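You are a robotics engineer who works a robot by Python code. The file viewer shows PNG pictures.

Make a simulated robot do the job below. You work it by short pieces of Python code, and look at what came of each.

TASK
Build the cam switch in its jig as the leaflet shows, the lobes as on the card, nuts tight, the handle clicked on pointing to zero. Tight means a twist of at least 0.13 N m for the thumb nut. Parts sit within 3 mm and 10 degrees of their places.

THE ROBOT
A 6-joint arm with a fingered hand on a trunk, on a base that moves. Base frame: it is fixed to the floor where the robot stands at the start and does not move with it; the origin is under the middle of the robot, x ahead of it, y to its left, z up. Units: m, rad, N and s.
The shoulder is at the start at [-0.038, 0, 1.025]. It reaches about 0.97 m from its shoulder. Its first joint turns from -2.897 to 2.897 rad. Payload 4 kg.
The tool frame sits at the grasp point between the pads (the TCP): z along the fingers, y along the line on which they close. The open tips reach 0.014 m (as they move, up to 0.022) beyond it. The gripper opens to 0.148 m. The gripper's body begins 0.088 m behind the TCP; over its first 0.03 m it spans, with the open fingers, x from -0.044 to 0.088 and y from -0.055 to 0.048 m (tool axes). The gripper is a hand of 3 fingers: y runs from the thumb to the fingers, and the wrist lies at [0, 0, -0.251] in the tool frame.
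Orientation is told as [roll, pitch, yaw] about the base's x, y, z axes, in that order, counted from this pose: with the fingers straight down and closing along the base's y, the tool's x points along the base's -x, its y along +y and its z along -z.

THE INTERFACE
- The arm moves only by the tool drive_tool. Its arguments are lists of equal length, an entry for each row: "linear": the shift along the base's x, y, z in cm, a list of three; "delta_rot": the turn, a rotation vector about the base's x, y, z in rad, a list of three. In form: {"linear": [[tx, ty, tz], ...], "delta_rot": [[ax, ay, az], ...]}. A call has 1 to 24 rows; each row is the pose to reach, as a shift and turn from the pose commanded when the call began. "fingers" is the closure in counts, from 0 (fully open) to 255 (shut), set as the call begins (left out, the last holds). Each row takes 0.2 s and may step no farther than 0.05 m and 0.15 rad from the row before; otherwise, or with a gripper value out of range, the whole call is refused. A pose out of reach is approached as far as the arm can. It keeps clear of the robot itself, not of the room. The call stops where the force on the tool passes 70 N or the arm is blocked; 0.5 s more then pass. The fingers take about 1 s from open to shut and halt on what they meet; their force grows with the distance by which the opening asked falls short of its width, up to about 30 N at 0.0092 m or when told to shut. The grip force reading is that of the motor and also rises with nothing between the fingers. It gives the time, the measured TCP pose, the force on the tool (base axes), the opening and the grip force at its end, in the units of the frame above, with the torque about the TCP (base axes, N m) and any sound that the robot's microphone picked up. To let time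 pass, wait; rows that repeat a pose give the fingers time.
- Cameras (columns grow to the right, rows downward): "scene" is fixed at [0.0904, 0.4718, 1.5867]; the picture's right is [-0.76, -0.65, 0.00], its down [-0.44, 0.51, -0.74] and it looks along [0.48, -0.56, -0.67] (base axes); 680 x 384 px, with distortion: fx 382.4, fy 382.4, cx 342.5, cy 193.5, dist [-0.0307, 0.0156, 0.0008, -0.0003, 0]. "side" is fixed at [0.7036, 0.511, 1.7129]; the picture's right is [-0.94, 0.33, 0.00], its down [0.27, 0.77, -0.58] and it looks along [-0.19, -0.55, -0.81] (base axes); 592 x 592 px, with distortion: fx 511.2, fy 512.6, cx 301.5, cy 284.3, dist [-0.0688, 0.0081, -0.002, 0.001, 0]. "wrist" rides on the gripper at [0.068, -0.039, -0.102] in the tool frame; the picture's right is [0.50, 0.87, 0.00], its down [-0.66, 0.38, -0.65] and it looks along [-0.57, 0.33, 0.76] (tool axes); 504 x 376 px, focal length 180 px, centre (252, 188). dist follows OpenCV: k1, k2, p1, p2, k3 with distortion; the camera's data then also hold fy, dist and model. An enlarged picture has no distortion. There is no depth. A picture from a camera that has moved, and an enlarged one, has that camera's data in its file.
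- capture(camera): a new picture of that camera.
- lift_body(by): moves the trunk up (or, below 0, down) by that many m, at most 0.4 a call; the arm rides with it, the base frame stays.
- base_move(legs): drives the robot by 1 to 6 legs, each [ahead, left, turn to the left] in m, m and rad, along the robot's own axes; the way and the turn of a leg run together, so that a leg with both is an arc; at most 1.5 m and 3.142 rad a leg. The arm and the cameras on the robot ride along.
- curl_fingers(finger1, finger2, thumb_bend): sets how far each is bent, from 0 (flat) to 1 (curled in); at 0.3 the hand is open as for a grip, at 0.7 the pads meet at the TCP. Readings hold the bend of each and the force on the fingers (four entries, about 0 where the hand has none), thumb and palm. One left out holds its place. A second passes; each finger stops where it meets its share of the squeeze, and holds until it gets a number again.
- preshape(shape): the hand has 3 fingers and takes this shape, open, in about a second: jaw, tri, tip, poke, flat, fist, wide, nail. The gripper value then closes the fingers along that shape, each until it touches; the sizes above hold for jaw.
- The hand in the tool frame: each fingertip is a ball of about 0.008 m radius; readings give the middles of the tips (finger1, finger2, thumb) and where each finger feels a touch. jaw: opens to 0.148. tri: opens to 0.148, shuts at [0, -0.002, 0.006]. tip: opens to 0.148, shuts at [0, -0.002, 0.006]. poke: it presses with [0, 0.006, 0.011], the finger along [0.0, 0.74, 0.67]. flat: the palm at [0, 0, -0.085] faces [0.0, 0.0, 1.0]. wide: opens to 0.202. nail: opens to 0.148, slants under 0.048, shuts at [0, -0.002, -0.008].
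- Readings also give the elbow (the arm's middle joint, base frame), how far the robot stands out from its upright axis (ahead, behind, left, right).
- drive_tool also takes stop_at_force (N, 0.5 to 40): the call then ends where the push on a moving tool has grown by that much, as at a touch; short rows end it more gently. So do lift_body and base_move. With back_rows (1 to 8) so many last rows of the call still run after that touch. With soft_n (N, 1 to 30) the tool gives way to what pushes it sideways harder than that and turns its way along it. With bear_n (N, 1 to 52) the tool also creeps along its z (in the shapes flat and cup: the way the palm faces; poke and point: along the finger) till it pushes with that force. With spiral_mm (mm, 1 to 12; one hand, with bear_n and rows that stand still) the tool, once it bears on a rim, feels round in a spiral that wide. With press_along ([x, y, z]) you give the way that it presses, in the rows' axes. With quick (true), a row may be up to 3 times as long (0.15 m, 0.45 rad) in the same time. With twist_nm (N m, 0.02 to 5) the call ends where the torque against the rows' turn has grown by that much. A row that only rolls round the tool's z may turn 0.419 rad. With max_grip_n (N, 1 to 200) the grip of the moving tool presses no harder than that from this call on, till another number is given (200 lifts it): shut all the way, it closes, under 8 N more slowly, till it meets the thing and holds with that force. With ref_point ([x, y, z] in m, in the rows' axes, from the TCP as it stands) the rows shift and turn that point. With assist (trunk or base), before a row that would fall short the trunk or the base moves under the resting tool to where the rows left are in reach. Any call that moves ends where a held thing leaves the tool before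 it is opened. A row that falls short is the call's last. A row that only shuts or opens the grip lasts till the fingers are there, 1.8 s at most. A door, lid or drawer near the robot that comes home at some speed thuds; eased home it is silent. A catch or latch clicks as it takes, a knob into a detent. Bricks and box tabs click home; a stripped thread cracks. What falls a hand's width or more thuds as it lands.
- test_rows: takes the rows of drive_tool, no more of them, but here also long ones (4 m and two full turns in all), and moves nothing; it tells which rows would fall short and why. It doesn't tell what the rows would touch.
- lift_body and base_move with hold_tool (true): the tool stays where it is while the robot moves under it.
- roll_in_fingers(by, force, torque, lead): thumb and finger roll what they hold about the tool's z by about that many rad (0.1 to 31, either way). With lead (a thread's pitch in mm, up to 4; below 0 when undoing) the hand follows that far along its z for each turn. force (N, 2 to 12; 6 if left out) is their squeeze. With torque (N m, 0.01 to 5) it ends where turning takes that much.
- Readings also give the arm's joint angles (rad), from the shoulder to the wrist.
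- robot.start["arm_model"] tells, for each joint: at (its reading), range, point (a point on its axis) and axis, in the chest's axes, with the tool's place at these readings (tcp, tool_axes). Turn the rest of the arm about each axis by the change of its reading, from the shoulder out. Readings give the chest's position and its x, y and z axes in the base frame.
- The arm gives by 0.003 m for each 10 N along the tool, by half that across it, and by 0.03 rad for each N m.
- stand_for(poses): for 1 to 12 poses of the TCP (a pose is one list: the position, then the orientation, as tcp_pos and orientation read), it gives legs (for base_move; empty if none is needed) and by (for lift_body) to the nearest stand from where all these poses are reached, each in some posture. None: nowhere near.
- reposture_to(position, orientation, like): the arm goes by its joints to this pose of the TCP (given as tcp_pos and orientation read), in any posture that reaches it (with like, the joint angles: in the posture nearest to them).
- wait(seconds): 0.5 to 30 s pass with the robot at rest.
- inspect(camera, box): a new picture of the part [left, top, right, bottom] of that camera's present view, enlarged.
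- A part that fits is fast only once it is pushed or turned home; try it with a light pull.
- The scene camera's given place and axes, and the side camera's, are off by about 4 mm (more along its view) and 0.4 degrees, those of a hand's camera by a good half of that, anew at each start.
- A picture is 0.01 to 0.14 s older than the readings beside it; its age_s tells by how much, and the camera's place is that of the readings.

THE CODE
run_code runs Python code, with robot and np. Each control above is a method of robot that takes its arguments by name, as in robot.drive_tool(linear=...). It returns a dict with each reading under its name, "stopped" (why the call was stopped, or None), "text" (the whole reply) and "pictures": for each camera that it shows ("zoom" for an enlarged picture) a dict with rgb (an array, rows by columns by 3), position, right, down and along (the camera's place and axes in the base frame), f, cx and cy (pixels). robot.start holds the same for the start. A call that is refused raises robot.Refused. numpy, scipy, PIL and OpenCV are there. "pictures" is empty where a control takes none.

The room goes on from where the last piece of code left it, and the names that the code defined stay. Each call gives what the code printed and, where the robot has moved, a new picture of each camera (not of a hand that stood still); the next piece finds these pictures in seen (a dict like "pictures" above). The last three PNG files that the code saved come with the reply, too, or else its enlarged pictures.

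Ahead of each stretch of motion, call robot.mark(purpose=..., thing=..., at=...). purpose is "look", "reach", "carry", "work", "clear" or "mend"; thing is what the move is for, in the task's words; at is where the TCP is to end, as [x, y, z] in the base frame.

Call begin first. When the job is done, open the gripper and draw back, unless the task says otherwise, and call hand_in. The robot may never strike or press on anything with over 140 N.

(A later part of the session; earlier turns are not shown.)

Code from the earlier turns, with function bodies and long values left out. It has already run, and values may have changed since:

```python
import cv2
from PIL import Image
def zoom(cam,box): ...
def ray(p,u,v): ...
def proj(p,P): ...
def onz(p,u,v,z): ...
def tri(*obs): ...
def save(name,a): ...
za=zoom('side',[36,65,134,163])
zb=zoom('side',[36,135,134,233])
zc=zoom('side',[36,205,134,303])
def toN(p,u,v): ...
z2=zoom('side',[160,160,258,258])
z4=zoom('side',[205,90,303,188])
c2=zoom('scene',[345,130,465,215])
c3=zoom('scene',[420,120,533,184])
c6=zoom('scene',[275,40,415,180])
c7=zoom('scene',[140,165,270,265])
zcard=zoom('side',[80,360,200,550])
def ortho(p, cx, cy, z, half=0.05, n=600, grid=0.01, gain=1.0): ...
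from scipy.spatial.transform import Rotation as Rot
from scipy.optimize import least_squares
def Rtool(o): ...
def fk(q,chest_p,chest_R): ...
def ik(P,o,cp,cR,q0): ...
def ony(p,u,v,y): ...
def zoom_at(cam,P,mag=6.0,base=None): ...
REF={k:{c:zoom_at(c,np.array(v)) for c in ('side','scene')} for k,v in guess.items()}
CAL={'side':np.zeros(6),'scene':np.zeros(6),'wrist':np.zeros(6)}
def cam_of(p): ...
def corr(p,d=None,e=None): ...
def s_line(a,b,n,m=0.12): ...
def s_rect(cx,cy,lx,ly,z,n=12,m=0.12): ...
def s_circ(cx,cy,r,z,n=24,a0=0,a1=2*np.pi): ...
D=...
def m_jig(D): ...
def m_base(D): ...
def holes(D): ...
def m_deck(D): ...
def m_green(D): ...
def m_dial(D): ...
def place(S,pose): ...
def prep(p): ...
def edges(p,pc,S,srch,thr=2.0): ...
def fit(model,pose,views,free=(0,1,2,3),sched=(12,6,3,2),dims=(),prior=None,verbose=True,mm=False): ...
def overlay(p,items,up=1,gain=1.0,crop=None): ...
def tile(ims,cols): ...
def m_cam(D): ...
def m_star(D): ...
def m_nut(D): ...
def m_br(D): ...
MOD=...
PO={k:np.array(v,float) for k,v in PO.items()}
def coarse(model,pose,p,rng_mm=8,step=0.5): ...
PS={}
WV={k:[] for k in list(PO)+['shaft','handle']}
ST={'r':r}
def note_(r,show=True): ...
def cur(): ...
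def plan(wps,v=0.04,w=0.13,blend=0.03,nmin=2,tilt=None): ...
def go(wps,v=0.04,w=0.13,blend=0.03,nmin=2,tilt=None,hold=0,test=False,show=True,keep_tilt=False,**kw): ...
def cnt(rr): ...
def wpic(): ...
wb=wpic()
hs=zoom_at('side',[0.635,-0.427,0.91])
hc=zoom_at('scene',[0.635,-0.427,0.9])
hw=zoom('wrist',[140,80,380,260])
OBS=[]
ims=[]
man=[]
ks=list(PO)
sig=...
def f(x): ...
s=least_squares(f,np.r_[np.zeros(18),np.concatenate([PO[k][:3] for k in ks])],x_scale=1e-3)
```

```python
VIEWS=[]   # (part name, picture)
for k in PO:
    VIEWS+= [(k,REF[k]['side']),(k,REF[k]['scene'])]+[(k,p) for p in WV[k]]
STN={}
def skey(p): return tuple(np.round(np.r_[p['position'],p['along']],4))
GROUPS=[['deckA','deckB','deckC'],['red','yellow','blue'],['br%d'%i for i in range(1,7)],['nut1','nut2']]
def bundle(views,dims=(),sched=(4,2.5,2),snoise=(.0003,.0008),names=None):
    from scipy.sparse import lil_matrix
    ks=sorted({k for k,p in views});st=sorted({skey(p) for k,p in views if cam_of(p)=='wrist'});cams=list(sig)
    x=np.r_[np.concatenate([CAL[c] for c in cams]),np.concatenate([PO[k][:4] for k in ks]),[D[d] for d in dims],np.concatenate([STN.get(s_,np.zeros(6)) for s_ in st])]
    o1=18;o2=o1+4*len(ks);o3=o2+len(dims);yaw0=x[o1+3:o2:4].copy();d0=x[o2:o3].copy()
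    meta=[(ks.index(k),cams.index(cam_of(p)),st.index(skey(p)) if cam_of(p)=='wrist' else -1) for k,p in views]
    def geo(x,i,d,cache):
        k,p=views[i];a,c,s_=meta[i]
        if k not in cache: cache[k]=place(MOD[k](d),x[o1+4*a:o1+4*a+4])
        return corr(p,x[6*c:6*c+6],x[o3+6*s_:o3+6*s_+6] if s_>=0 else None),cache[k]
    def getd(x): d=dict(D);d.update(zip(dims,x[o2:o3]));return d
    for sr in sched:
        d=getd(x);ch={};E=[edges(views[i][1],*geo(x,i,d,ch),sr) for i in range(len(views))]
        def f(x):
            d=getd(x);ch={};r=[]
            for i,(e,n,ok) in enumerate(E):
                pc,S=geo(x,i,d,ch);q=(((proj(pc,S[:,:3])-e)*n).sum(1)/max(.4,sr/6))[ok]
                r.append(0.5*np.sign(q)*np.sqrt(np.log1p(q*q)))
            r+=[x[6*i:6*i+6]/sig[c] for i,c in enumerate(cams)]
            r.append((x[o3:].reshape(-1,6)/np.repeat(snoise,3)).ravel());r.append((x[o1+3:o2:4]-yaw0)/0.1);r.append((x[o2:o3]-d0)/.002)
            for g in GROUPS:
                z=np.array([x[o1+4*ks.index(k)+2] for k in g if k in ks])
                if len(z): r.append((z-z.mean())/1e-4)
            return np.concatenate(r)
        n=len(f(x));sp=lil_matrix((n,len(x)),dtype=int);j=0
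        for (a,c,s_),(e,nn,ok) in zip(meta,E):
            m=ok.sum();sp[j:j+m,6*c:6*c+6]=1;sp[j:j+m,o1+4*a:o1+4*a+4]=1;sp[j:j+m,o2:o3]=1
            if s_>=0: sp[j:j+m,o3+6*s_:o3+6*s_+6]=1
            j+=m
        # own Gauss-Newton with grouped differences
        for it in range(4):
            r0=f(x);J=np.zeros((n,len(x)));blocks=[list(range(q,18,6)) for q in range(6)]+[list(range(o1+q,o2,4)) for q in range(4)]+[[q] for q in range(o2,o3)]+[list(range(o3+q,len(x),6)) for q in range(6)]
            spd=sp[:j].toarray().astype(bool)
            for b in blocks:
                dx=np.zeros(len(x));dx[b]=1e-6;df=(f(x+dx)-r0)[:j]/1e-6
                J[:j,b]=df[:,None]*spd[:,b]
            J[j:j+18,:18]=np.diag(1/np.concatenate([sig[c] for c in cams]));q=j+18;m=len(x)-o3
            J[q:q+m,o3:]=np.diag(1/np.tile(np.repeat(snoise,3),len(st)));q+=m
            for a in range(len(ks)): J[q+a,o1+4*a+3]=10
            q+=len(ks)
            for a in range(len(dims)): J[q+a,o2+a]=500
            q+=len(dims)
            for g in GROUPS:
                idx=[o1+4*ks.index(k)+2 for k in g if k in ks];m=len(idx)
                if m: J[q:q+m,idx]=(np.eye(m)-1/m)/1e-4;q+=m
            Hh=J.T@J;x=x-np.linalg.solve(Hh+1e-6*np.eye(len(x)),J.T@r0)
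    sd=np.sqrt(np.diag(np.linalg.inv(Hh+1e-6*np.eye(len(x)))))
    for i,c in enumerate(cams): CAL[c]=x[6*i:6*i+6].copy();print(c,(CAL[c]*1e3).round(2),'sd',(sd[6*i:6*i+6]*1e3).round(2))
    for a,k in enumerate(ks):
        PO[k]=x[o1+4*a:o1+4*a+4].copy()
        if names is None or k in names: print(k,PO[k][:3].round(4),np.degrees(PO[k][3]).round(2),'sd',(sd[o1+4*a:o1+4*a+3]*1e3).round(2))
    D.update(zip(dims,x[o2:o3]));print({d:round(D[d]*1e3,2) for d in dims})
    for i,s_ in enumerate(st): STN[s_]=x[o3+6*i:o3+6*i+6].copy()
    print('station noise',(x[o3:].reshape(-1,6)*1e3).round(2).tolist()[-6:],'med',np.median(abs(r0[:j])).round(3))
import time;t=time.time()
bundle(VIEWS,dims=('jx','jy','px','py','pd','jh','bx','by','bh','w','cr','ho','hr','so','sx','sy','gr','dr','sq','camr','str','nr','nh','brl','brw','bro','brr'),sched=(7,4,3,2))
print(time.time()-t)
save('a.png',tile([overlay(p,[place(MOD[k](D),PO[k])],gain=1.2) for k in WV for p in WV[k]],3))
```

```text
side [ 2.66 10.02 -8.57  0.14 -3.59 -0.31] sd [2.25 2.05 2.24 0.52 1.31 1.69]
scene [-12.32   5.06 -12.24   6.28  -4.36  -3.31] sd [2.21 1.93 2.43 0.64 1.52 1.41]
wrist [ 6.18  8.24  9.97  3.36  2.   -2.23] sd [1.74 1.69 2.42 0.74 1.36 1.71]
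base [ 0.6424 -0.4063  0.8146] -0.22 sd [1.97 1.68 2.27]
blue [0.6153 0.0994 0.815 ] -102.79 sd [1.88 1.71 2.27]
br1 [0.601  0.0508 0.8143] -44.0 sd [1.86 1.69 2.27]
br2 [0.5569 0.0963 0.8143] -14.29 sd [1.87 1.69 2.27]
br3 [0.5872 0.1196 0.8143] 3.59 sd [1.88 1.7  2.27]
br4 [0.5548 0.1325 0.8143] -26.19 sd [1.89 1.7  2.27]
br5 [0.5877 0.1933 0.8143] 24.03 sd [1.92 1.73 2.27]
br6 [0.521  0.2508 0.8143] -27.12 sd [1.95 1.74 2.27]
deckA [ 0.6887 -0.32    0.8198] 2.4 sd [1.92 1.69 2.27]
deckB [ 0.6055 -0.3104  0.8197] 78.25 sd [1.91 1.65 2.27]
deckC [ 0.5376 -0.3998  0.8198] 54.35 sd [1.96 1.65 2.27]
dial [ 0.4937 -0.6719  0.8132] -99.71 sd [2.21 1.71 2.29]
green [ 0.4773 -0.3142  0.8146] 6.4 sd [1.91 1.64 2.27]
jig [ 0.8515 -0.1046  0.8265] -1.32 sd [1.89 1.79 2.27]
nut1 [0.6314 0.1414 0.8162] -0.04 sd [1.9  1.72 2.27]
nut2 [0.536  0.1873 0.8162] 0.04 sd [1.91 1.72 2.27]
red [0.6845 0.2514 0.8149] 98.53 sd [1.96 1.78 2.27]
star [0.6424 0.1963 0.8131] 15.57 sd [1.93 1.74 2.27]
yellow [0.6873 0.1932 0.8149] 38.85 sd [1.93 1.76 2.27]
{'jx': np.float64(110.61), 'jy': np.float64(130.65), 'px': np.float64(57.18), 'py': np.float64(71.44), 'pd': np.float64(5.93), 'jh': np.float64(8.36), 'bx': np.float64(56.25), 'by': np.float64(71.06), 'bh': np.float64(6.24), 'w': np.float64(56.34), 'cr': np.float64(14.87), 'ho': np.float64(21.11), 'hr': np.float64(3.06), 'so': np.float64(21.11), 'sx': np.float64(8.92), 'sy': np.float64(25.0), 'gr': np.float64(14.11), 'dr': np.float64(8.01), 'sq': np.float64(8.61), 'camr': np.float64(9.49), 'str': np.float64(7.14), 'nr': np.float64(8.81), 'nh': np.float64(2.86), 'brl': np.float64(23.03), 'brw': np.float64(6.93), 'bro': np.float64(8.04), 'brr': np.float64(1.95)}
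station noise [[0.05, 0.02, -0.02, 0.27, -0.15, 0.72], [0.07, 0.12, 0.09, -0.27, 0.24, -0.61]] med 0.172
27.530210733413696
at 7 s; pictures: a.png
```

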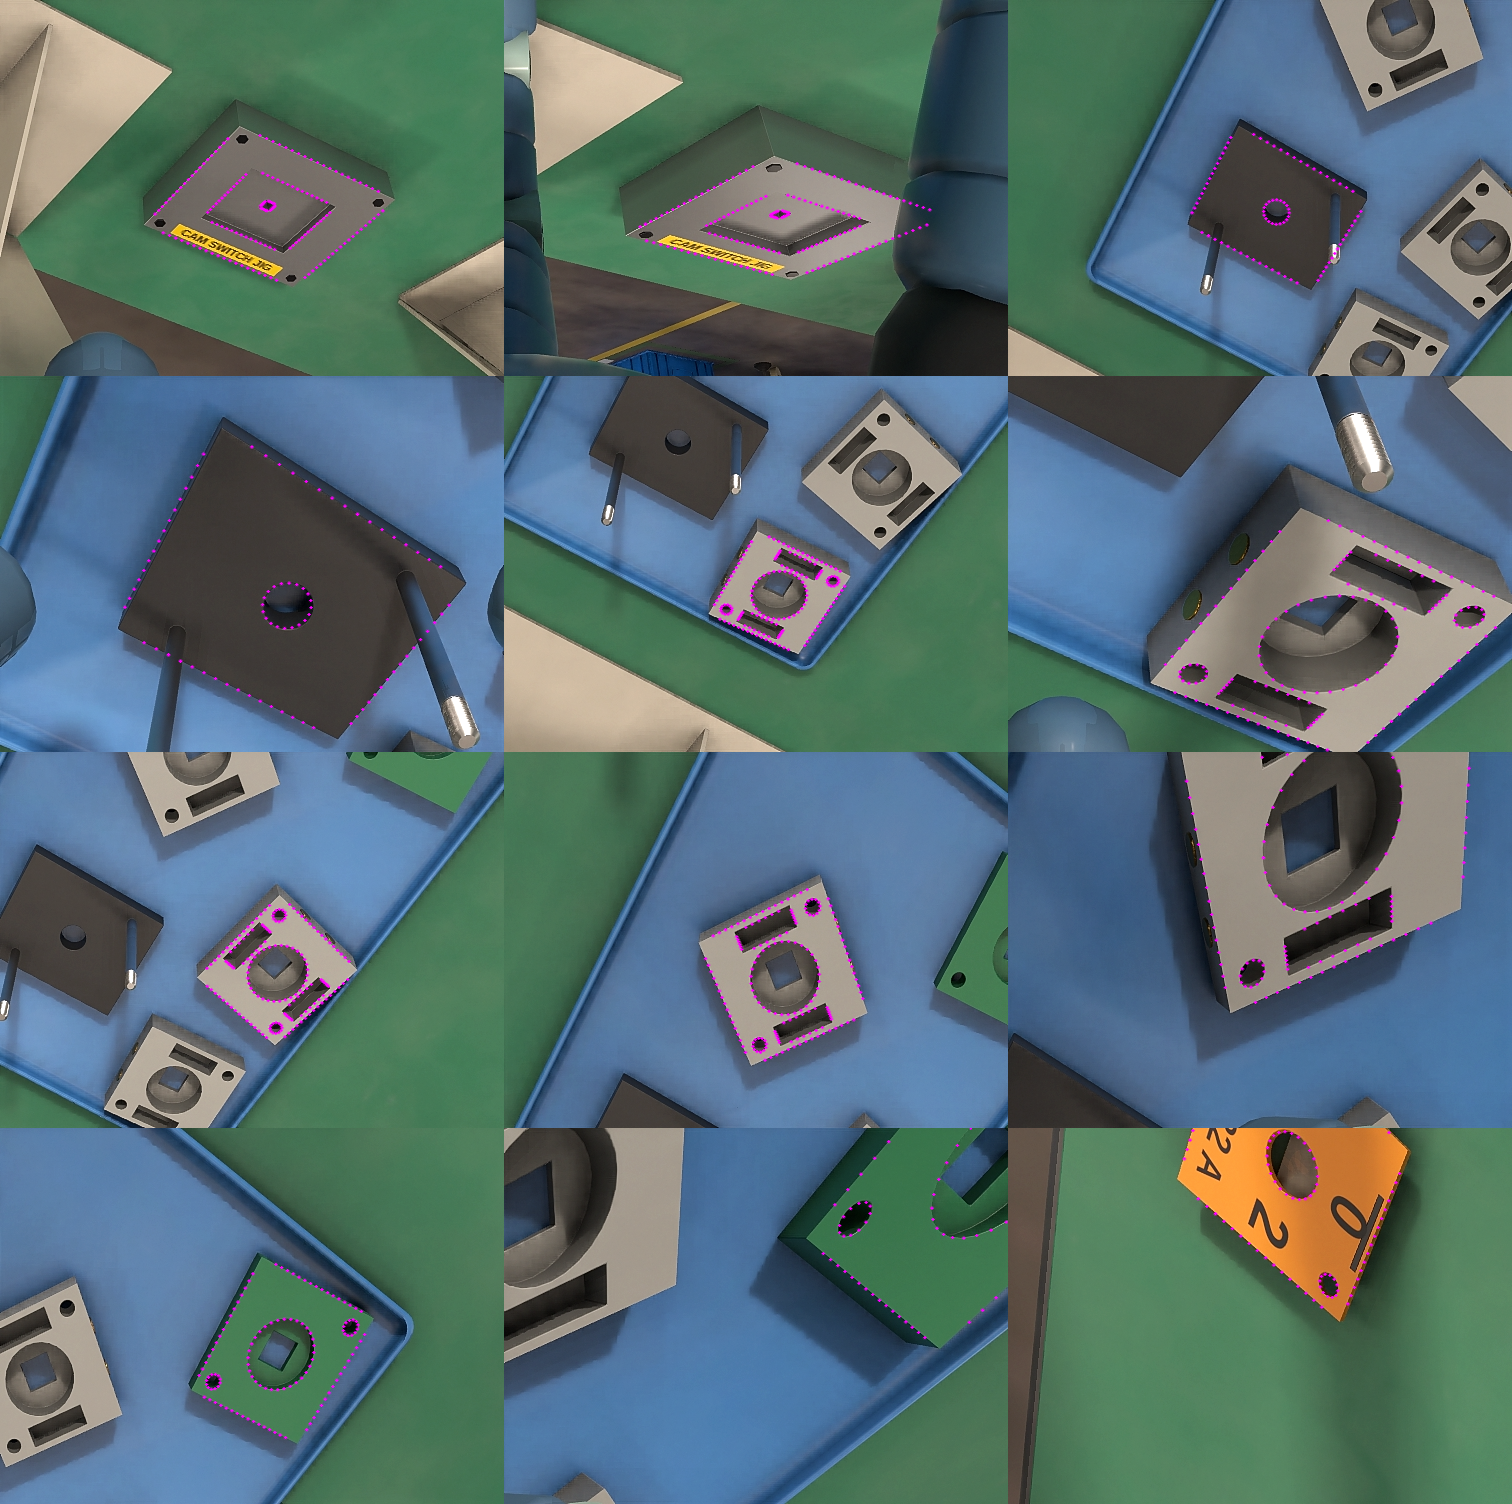

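```python
def bundle(views,dims=(),sched=(4,2.5,2),snoise=(.0003,.0008),names=None,extra=None):
    ks=sorted({k for k,p in views});st=sorted({skey(p) for k,p in views if cam_of(p)=='wrist'});cams=list(sig)
    x=np.r_[np.concatenate([CAL[c] for c in cams]),np.concatenate([PO[k][:4] for k in ks]),[D[d] for d in dims],np.concatenate([STN.get(s_,np.zeros(6)) for s_ in st])]
    o1=18;o2=o1+4*len(ks);o3=o2+len(dims);x0=x.copy();N=len(x)
    meta=[(ks.index(k),cams.index(cam_of(p)),st.index(skey(p)) if cam_of(p)=='wrist' else -1) for k,p in views]
    def geo(x,i,d,cache):
        k,p=views[i];a,c,s_=meta[i]
        if k not in cache: cache[k]=place(MOD[k](d),x[o1+4*a:o1+4*a+4])
        return corr(p,x[6*c:6*c+6],x[o3+6*s_:o3+6*s_+6] if s_>=0 else None),cache[k]
    def getd(x): d=dict(D);d.update(zip(dims,x[o2:o3]));return d
    Pm=np.zeros((N,N));mu=x0.copy();mu[:18]=0;mu[o3:]=0
    w=np.zeros(N);w[:18]=1/np.concatenate([sig[c] for c in cams]);w[o3:]=1/np.tile(np.repeat(snoise,3),len(st));w[o1+3:o2:4]=10;w[o2:o3]=500;Pm=np.diag(w*w)
    Gm=np.zeros((N,N))
    for g in GROUPS:
        idx=[o1+4*ks.index(k)+2 for k in g if k in ks];m=len(idx)
        if m: Gm[np.ix_(idx,idx)]+=(np.eye(m)-1/m)/1e-8
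    blocks=[list(range(q,18,6)) for q in range(6)]+[list(range(o1+q,o2,4)) for q in range(4)]+[[q] for q in range(o2,o3)]+[list(range(o3+q,N,6)) for q in range(6)]
    for sr in sched:
        d=getd(x);ch={};E=[edges(views[i][1],*geo(x,i,d,ch),sr) for i in range(len(views))]
        def f(x):
            d=getd(x);ch={};r=[]
            for i,(e,n,ok) in enumerate(E):
                pc,S=geo(x,i,d,ch);r.append((((proj(pc,S[:,:3])-e)*n).sum(1)/max(.4,sr/6))[ok])
            return np.concatenate(r)
        r0=f(x);spd=np.zeros((len(r0),N),bool);j=0
        for (a,c,s_),(e,nn,ok) in zip(meta,E):
            m=ok.sum();spd[j:j+m,6*c:6*c+6]=1;spd[j:j+m,o1+4*a:o1+4*a+4]=1;spd[j:j+m,o2:o3]=1
            if s_>=0: spd[j:j+m,o3+6*s_:o3+6*s_+6]=1
            j+=m
        J=np.zeros((len(r0),N))
        for b in blocks:
            dx=np.zeros(N);dx[b]=1e-7;J[:,b]=((f(x+dx)-r0)/1e-7)[:,None]*spd[:,b]
        for it in range(5):
            r0=f(x);W=0.1/(1+r0*r0);Hh=J.T@(J*W[:,None])+Pm+Gm+1e-6*np.eye(N)
            x=x-np.linalg.solve(Hh,J.T@(W*r0)+Pm@(x-mu)+Gm@x)
    sd=np.sqrt(np.diag(np.linalg.inv(Hh)))
    for i,c in enumerate(cams): CAL[c]=x[6*i:6*i+6].copy();print(c,(CAL[c]*1e3).round(2),'sd',(sd[6*i:6*i+6]*1e3).round(2))
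    for a,k in enumerate(ks):
        PO[k]=x[o1+4*a:o1+4*a+4].copy()
        if names is None or k in names: print(k,PO[k][:3].round(4),np.degrees(PO[k][3]).round(2),'sd',(sd[o1+4*a:o1+4*a+3]*1e3).round(2))
    D.update(zip(dims,map(float,x[o2:o3])));print({d:round(D[d]*1e3,2) for d in dims})
    for i,s_ in enumerate(st): STN[s_]=x[o3+6*i:o3+6*i+6].copy()
    print('station noise',(x[o3:].reshape(-1,6)*1e3).round(2).tolist()[-8:],'med',np.median(abs(r0)).round(3))
D.update(ho=.021,so=.021,by=.070,bx=.056,w=.056)
bundle(VIEWS,dims=('jx','jy','px','py','pd','jh','bx','by','bh','w','cr','hr','sx','sy','gr','dr','sq','camr','str','nr','nh','brl','brw','bro','brr'),sched=(3,2,1.5))
def tips_world(r=None):
    r=r or ST['r'];return np.array(r['tcp_pos'])+np.array(r['fingertips'])@Rtool(r['orientation']).T
def ball(p,c,rad=.008,n=40):
    v=c-corr(p)['position'];v/=np.linalg.norm(v);a=np.cross(v,[0,0.3,1.]);a/=np.linalg.norm(a);b=np.cross(v,a);t=np.linspace(0,2*np.pi,n,endpoint=False)[:,None]
    return np.hstack([c+rad*(np.cos(t)*a+np.sin(t)*b),-np.sin(t)*a+np.cos(t)*b])
T=tips_world();ims=[]
for c in T:
    p=zoom_at('wrist',c,6,wb);ims.append(overlay(p,[ball(p,c)],gain=1.4))
ims+=[overlay(hs,[ball(hs,c,n=20) for c in T],gain=1.3),overlay(hc,[ball(hc,c,n=20) for c in T],gain=1.3)[:,150:650]]
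save('a.png',tile(ims,3))
```

```text
side [ 1.61 -2.16  0.9  -0.74 -1.59  1.34] sd [2.39 2.28 2.29 0.72 1.48 1.83]
scene [-1.78 -0.52 -6.21  5.09 -2.61 -1.32] sd [2.4  2.08 2.45 0.89 1.64 1.53]
wrist [-0.43 -0.31  2.75  3.21  0.83  0.09] sd [1.88 1.94 2.65 0.83 1.42 1.88]
base [ 0.6358 -0.4176  0.8153] -0.43 sd [2.23 1.95 2.41]
blue [0.61   0.0866 0.8161] -102.9 sd [2.05 1.96 2.39]
br1 [0.5957 0.0383 0.8155] -44.21 sd [2.05 1.96 2.39]
br2 [0.5518 0.0838 0.8155] -14.47 sd [2.05 1.95 2.39]
br3 [0.582  0.1069 0.8155] 3.44 sd [2.06 1.96 2.39]
br4 [0.5498 0.1198 0.8155] -26.37 sd [2.06 1.95 2.39]
br5 [0.5828 0.1804 0.8155] 23.9 sd [2.08 1.97 2.39]
br6 [0.5164 0.238  0.8155] -27.28 sd [2.11 1.96 2.39]
deckA [ 0.6822 -0.332   0.8203] 2.25 sd [2.16 1.97 2.4 ]
deckB [ 0.5993 -0.3223  0.8203] 78.09 sd [2.15 1.93 2.4 ]
deckC [ 0.5312 -0.4113  0.8204] 54.2 sd [2.22 1.92 2.4 ]
dial [ 0.4868 -0.6829  0.8134] -99.89 sd [2.5  1.95 2.45]
green [ 0.4713 -0.3257  0.8152] 6.25 sd [2.16 1.91 2.4 ]
jig [ 0.8452 -0.1176  0.8272] -1.48 sd [2.08 2.08 2.41]
nut1 [0.6262 0.1286 0.8174] -0.04 sd [2.07 1.98 2.4 ]
nut2 [0.5311 0.1746 0.8174] 0.04 sd [2.08 1.95 2.4 ]
red [0.6795 0.2381 0.8161] 98.39 sd [2.12 2.02 2.39]
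star [0.6373 0.1832 0.8144] 15.45 sd [2.09 1.99 2.4 ]
yellow [0.6821 0.18   0.8161] 38.71 sd [2.09 2.01 2.39]
{'jx': 110.35, 'jy': 130.29, 'px': 57.03, 'py': 71.25, 'pd': 5.91, 'jh': 8.34, 'bx': 55.97, 'by': 70.08, 'bh': 6.24, 'w': 56.22, 'cr': 14.83, 'hr': 3.05, 'sx': 8.89, 'sy': 24.94, 'gr': 14.09, 'dr': 7.99, 'sq': 8.58, 'camr': 9.47, 'str': 7.12, 'nr': 8.85, 'nh': 2.86, 'brl': 22.95, 'brw': 6.9, 'bro': 8.02, 'brr': 1.94}
station noise [[0.15, 0.1, -0.3, 0.03, -0.06, 0.58], [-0.14, -0.1, 0.28, -0.07, 0.19, -0.57]] med 0.351
at 7 s; pictures: a.png
```

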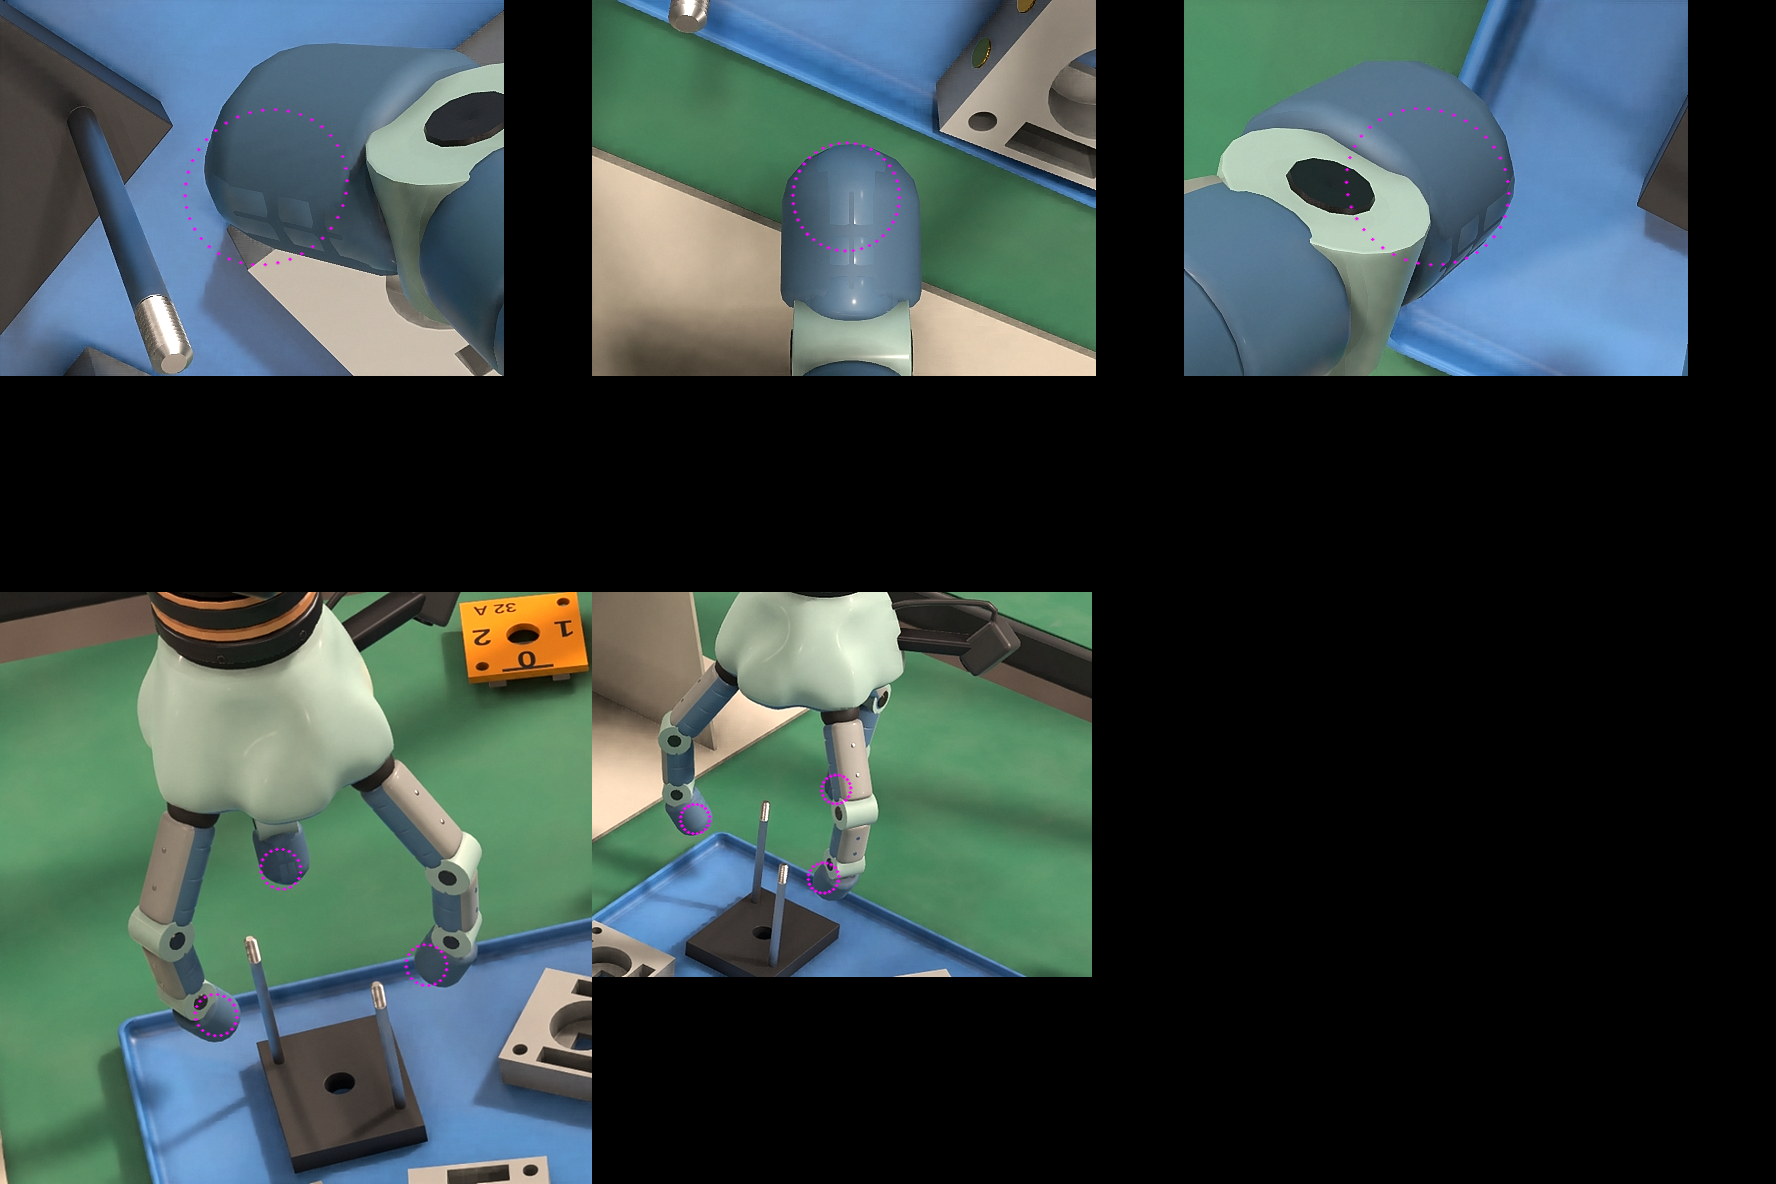

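```python
pw=zoom_at('wrist',PO['base'][:3],2.5,wb)
save('a.png',np.hstack([ortho(corr(pw),0.63,-0.42,0.8053,0.085,700,0.02,1.4),ortho(corr(pw),0.63,-0.42,0.813,0.085,700,0.02,1.4)]))
```

```text
at 7 s; pictures: a.png
```

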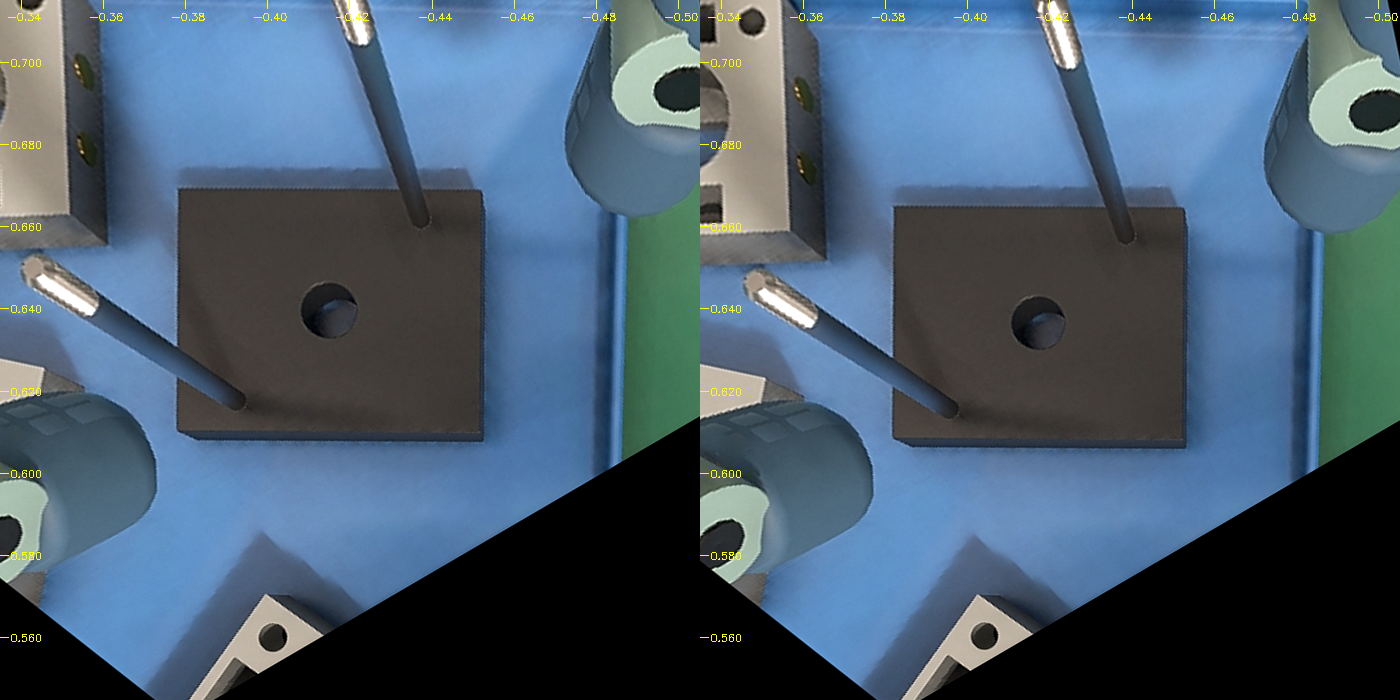

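```python
robot.mark(purpose='reach',thing='base plate',at=[0.6363,-0.419,0.820])
yb=PO['base'][3]
r=go([[0.6363,-0.419,0.86,yb],[0.6363,-0.419,0.826,yb]],v=0.02,blend=0.015,fingers=cnt(0.0468))
def creep(dz,step=0.001,force=2.5,back=0.0,dxy=(0,0),**kw):
    n=max(1,int(np.ceil(abs(dz)/step-1e-6)));n=min(n,23)
    lin=[[dxy[0]*100*min(1,(i+1)/2),dxy[1]*100*min(1,(i+1)/2),dz*100*(i+1)/n] for i in range(n)]
    if back: lin.append([lin[-1][0],lin[-1][1],lin[-1][2]+back*100]);kw['back_rows']=1
    return note_(robot.drive_tool(linear=lin,delta_rot=[[0,0,0]]*len(lin),stop_at_force=force,**kw))
p,o=cur()
r=creep(0.816-p[2],dxy=np.array([0.6363,-0.419])-p[:2])
```

```text
t 8.2 tcp [0.6348, -0.4206, 0.8245] rpy [-0.06  0.   -0.29] F [-0.1, -0.4, 0.3] M [0.0, -0.02, 0.01] w 0.0769 gf 0.1 ff [0.0, 0.0, 0.0, 0.0, 0.0, 0.0] 
  tips [[0.0401, 0.0231, 0.006], [-0.0412, 0.0237, 0.007], [-0.0001, -0.0467, 0.0057]] q [0.59, 0.726, 0.0, 1.74, 0.138, 0.567, -2.265] STOP: None
  >> joints allow a turn about the tool's z of: [5.236, -0.698]
t 10.3 tcp [0.6358, -0.4174, 0.82] rpy [-0.06 -0.11 -0.29] F [0.0, -0.6, 0.5] M [0.04, 0.01, 0.0] w 0.077 gf 0.0 ff [0.0, 0.2, 0.0, 0.1, 0.0, 0.1] 
  tips [[0.0401, 0.0231, 0.006], [-0.0412, 0.0237, 0.007], [-0.0001, -0.0467, 0.0057]] q [0.583, 0.737, 0.0, 1.74, 0.14, 0.557, -2.26] STOP: stopped in row 8: the force on the tool changed by as much as was asked; the commanded pose now lies on the row's line, as far along as the tool got
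  >> touch: [-, [-0.0393, 0.0264, 0.0159], -] | joints allow a turn about the tool's z of: [5.236, -0.698] | stopped in row 8: the force on the tool changed by as much as was asked; the commanded pose now lies on the row's line, as far along as the tool got
at 10 s; pictures: scene, wrist, side
```

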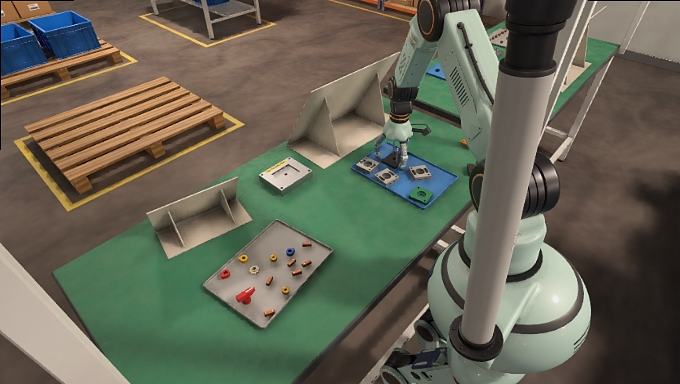

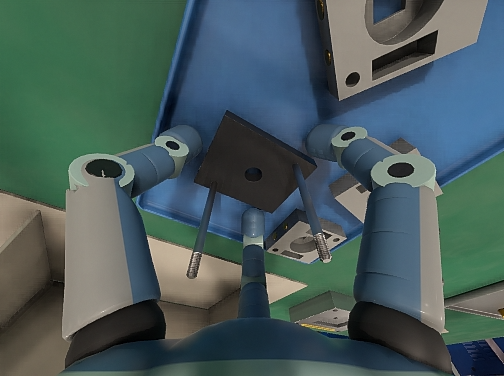

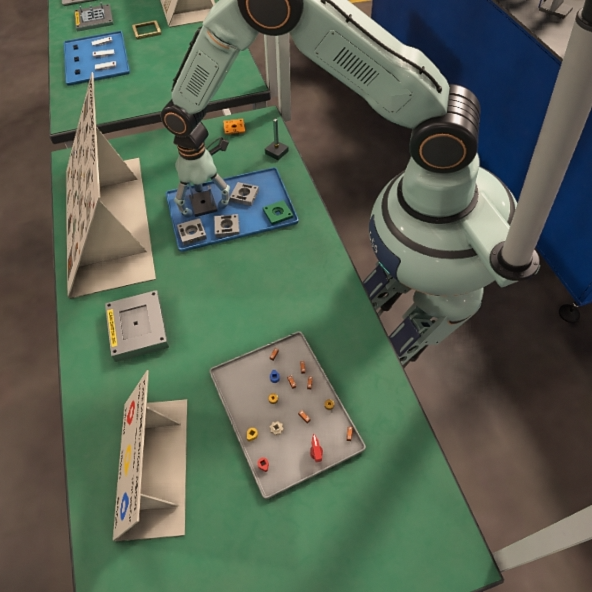

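```python
def wviews(P,mags=(3,),wb=None):
    wb=wb or wpic();return [zoom_at('wrist',P,m,wb) for m in mags]
def meas(k,pose=None,mag=3,free=(0,1,2,3),sched=(1.5,.8,.4,.25),wb=None,model=None,prior=None,views=None,verbose=True):
    model=model or MOD[k];pose=PO[k] if pose is None else np.array(pose,float)
    vs=views or wviews(pose[:3],(mag,),wb);ps=fit(model,pose,vs,free=free,sched=sched,mm=True,prior=prior,verbose=verbose)
    return ps,vs
wb=wpic()
ims=[]
for k,m in (('base',3),('deckA',4),('deckC',2.5)):
    ps,vs=meas(k,mag=m,wb=wb);print(k,'diff mm',((ps-PO[k])[:3]*1e3).round(2));ims.append(overlay(vs[0],[place(MOD[k](D),ps)],gain=1.3));VIEWS.append((k,vs[0]))
save('a.png',tile(ims,3))
```

```text
pose [ 0.6354 -0.4177  0.8154] yaw [-0.46] n 81 inl 0.94 med 0.33 {}
base diff mm [-0.35 -0.07  0.03]
pose [ 0.6818 -0.332   0.8204] yaw [2.46] n 158 inl 0.96 med 0.69 {}
deckA diff mm [-0.44  0.04  0.04]
pose [ 0.5309 -0.4113  0.8201] yaw [54.29] n 82 inl 0.91 med 0.48 {}
deckC diff mm [-0.35  0.05 -0.26]
at 10 s; pictures: a.png
```

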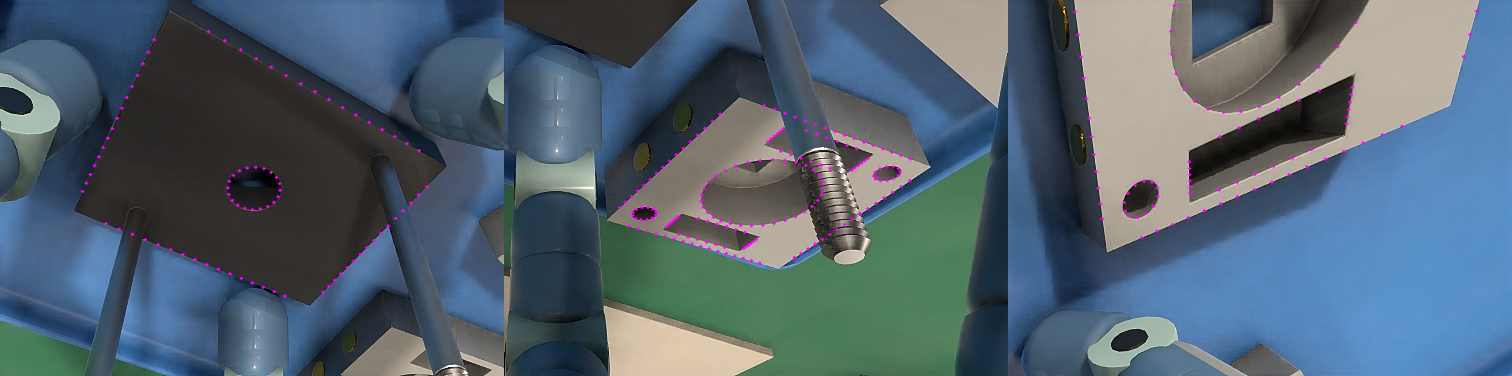

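```python
def grip(c=255,n=None,rows=1,**kw):
    if n is not None: kw['max_grip_n']=n
    return note_(robot.drive_tool(linear=[[0,0,0]]*rows,delta_rot=[[0,0,0]]*rows,fingers=c,**kw))
r=grip(255,12)
def m_base_s(D):
    S=[m_base(D)]
    for sx,sy in ((1,-1),(-1,1)): S.append(s_circ(sx*.021,sy*.021,D['tipr'],D['studh'],12))
    return np.vstack(S)
D.update(tipr=.0014,studh=.071)
ps,vs=meas('base',mag=3,free=(0,1,2,3,4,5),pose=np.r_[PO['base'],0,0])
save('a.png',overlay(vs[0],[place(m_base(D),ps)],up=2,gain=1.3))
```

```text
t 11.8 tcp [0.6359, -0.4174, 0.8196] rpy [-0.06  0.   -0.29] F [0.3, 0.0, -0.6] M [-0.03, 0.0, -0.05] w 0.0582 gf 12.2 ff [9.0, 9.1, 0.0, 0.0, 8.4, 0.0] 
  tips [[0.0326, 0.0181, 0.0059], [-0.0342, 0.0193, 0.0056], [0.0005, -0.0349, 0.0057]] q [0.583, 0.738, 0.0, 1.74, 0.14, 0.557, -2.26] STOP: None
  >> mean force: [-0.02, -0.04, 0.44] | touch: [[0.0273, 0.0181, 0.0053], [-0.0274, 0.0187, 0.0056], [-0.0004, -0.0299, 0.006]] | joints allow a turn about the tool's z of: [5.236, -0.698]
pose [ 0.6359 -0.4172  0.8148] yaw [-0.07 -0.12 -0.14] n 41 inl 0.88 med 0.43 {}
at 12 s; pictures: scene, wrist, side, a.png
```

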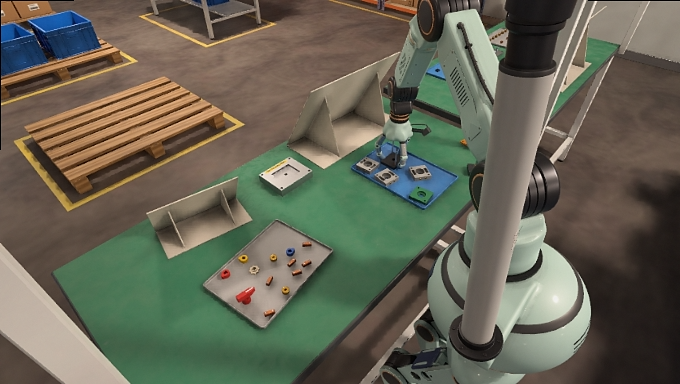

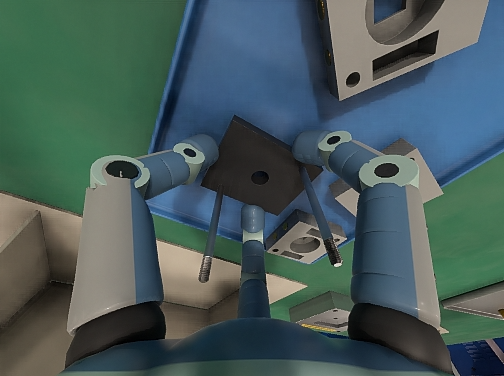

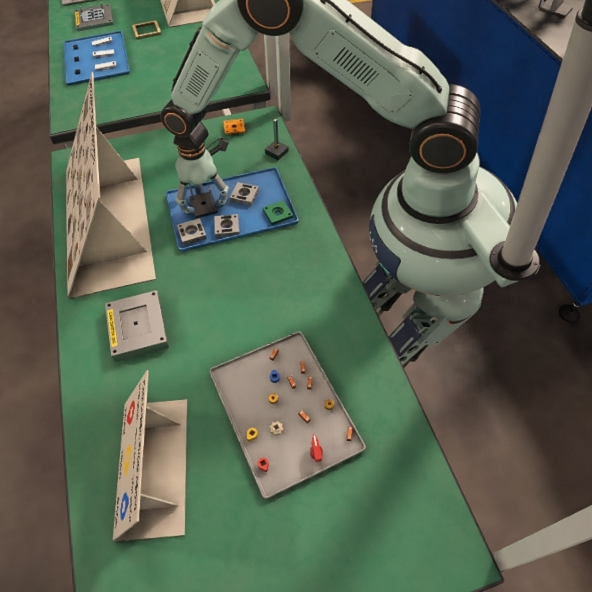

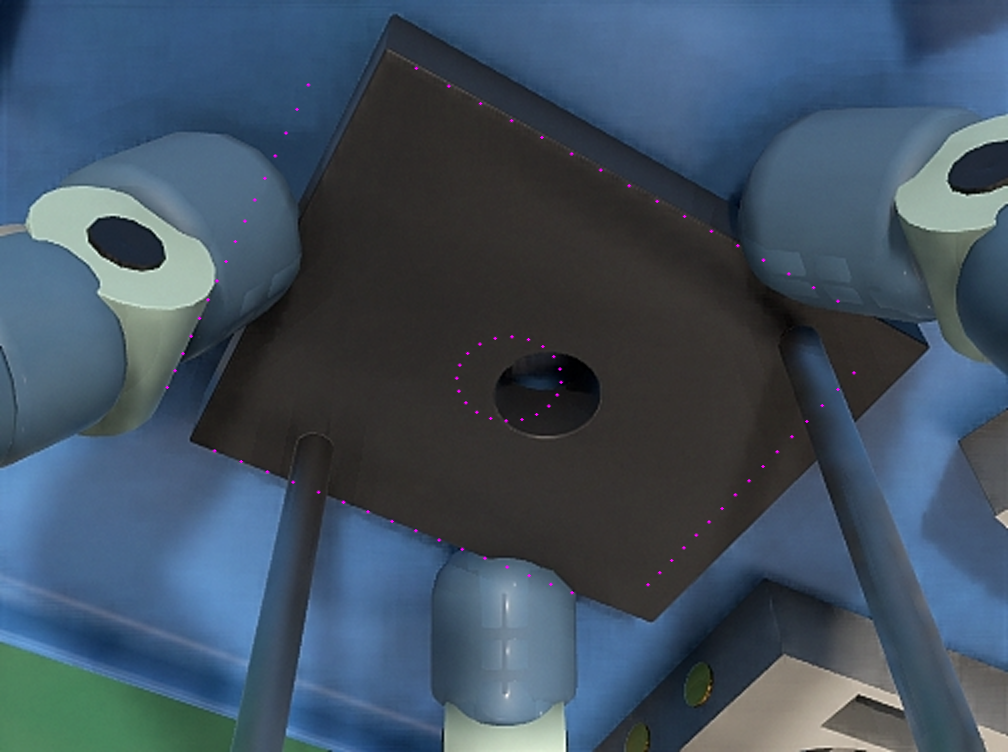

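```python
LEAF={}
for k,v in {'leafTL':((za,340,57),(c6,491,33)),'leafTR':((zb,385,377),(c6,245,143)),'leafBR':((zc,198,552),(c6,181,291)),'cardT1':((zcard,328,33),(c7,467,45)),'cardT2':((zcard,290,496),(c7,116,185)),'shafttop':((z4,425,183),(c3,372,156)),'stud1':((z2,170,108),(c2,293,34))}.items():
    X,e=tri(*[(corr(p),u,v_) for p,u,v_ in v]);LEAF[k]=X;print(k,X.round(4),np.round(e,4))
ps,vs=meas('base',views=vs,free=(0,1,2,3,4,5),pose=np.r_[PO['base']+[0,.005,0,0],0,0])
def toT(ps,r=None):
    r=r or ST['r'];Rt=Rot.from_euler('xyz',r['orientation']);R=Rot.from_euler('z',ps[3])
    if len(ps)>4: R=Rot.from_rotvec([ps[4],ps[5],0])*R
    return Rt.inv().apply(ps[:3]-np.array(r['tcp_pos'])),Rt.inv()*R
def fromT(h,r=None):
    r=r or ST['r'];Rt=Rot.from_euler('xyz',r['orientation']);R=Rt*h[1];y=R.as_euler('xyz')[2];tl=(R*Rot.from_euler('z',-y)).as_rotvec()
    return np.r_[np.array(r['tcp_pos'])+Rt.apply(h[0]),y,tl[:2]]
def tcp_for(h,P,yaw,near=None):
    y=yaw-h[1].as_euler('xyz')[2];near=cur()[1][2] if near is None else near;y+=2*np.pi*round((near-y)/(2*np.pi))
    return np.r_[np.array(P)-Rot.from_euler('z',y).apply(h[0]),y]
H=toT(ps);print('in hand',(H[0]*1e3).round(2),np.degrees(H[1].as_euler('xyz')).round(2))
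J=PO['jig'].copy();tg=tcp_for(H,[J[0],J[1],J[2]+.010+.010],J[3]);print(tg)
robot.mark(purpose='carry',thing='base plate into the jig',at=[float(tg[0]),float(tg[1]),0.842])
p,o=cur()
r=go([[p[0],p[1],0.89,o[2]],[0.68,-0.15,0.89,tg[3]],[tg[0],tg[1],0.885,tg[3]],tg],v=0.035,blend=[0.035,0.1,0.02])
```

```text
leafTL [ 0.8041 -0.6532  1.0663] [0.0004 0.0004]
leafTR [ 0.8292 -0.2321  1.068 ] [0.0001 0.0001]
leafBR [ 0.9805 -0.2452  0.8022] [0.0004 0.0004]
cardT1 [0.8211 0.0646 0.938 ] [0.0003 0.0003]
cardT2 [0.8771 0.2965 0.9371] [0.001 0.001]
shafttop [ 0.4037 -0.5466  0.9074] [0. 0.]
stud1 [ 0.6565 -0.4398  0.8815] [0.0005 0.0005]
pose [ 0.6351 -0.4124  0.8158] yaw [ 0.31 -0.77  0.52] n 79 inl 0.86 med 0.76 {}
in hand [-0.8   5.01 -3.83] [-0.71  0.52  0.59]
[ 0.84580527 -0.12260563  0.85098834 -0.03610081]
t 15.7 tcp [0.8461, -0.1222, 0.8506] rpy [-0.17 -0.06 -2.35] F [-0.2, -0.3, -1.5] M [0.01, 0.0, 0.04] w 0.0587 gf 12.6 ff [12.2, 12.2, 0.0, 0.1, 6.6, 0.0] 
  tips [[0.0338, 0.0186, 0.0054], [-0.033, 0.0199, 0.0064], [0.0, -0.0335, 0.0053]] q [-0.01, 0.92, 0.0, 1.157, -0.007, 0.93, -1.513] STOP: None
  >> touch: [[0.0273, 0.0188, 0.0061], [-0.0293, 0.0198, 0.0057], [-0.0005, -0.0279, 0.0055]] | joints allow a turn about the tool's z of: [4.538, -1.396]
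at 16 s; pictures: scene, wrist, side
```

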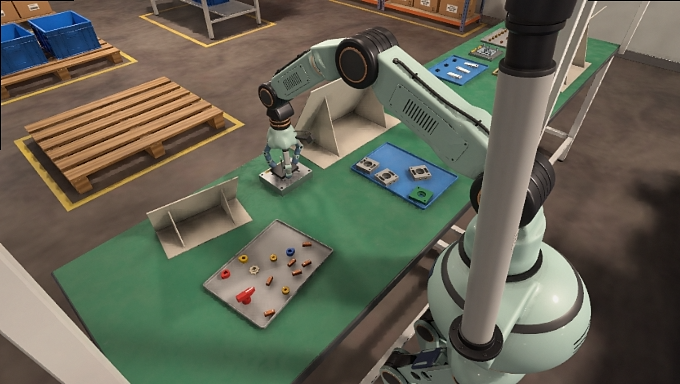

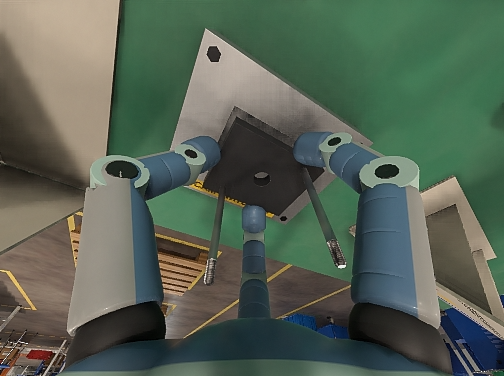

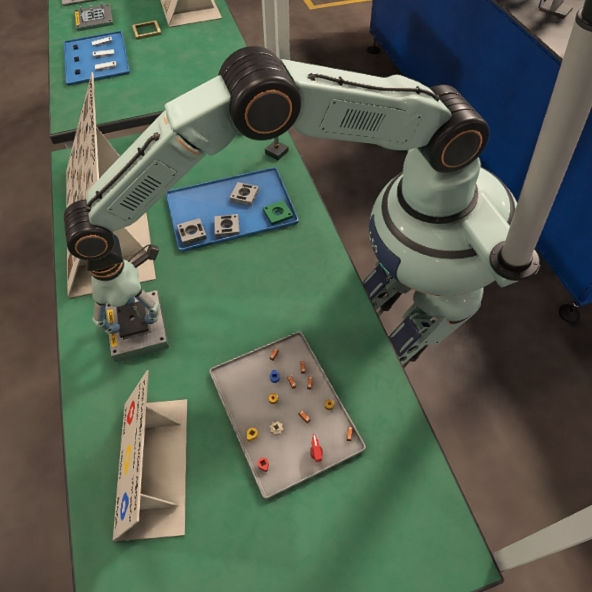

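```python
wb=wpic();pj=zoom('wrist',[130,15,410,224]);pb=zoom_at('wrist',fromT(H)[:3],3,wb);pss=zoom_at('side',[0.845,-0.118,0.84]);psc=zoom_at('scene',[0.845,-0.118,0.84])
g=fromT(H);g[1]+=0.002
def m_base2(D): return np.vstack([m_base(D),s_line([-.028,-.03,-.01],[-.028,.03,-.01],16),s_line([-.025,-.035,-.01],[.025,-.035,-.01],12)])
pB=fit(m_base2,g,[pb],free=range(6),sched=(1.5,.8,.4,.25),mm=True)
pJ=fit(m_jig,PO['jig'],[pj,pb],free=(0,1,2,3),sched=(1.0,.6,.3),mm=True)
pB2=fit(m_base,pB,[pss,psc],free=range(4),sched=(1.5,.8),mm=True)
pJ2=fit(m_jig,PO['jig'],[pss,psc],free=range(4),sched=(1.5,.8),mm=True)
it=[place(m_base2(D),pB),place(m_jig(D),pJ)]
save('a.png',tile([overlay(pj,it,2,1.3)[:,100:],overlay(pb,it,2,1.4)],2));save('b.png',tile([overlay(pss,it,1.5,1.3),overlay(psc,it,1.5,1.3)],2))
```

```text
pose [ 0.8455 -0.1158  0.8457] yaw [-2.69 -2.42 -0.47] n 83 inl 0.84 med 0.57 {}
pose [ 0.8456 -0.117   0.8248] yaw [-1.37] n 83 inl 0.72 med 0.67 {}
pose [ 0.8456 -0.1166  0.8455] yaw [-2.14 -2.42 -0.47] n 106 inl 0.6 med 1.18 {}
pose [ 0.8452 -0.1176  0.8272] yaw [-1.49] n 213 inl 0.88 med 0.65 {}
at 16 s; pictures: none, as the robot has not moved
```

```python
def save(name,a):
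    a=np.asarray(a).astype(np.uint8);s=min(1,1900/max(a.shape[:2]))
    if s<1: a=cv2.resize(a,None,fx=s,fy=s,interpolation=cv2.INTER_AREA)
    Image.fromarray(a).save(name)
save('a.png',tile([overlay(pj,it,2,1.3),overlay(pb,it,2,1.4)],2));save('b.png',tile([overlay(pss,it,1.5,1.3),overlay(psc,it,1.5,1.3)],2))
```

```text
at 16 s; pictures: a.png, b.png
```

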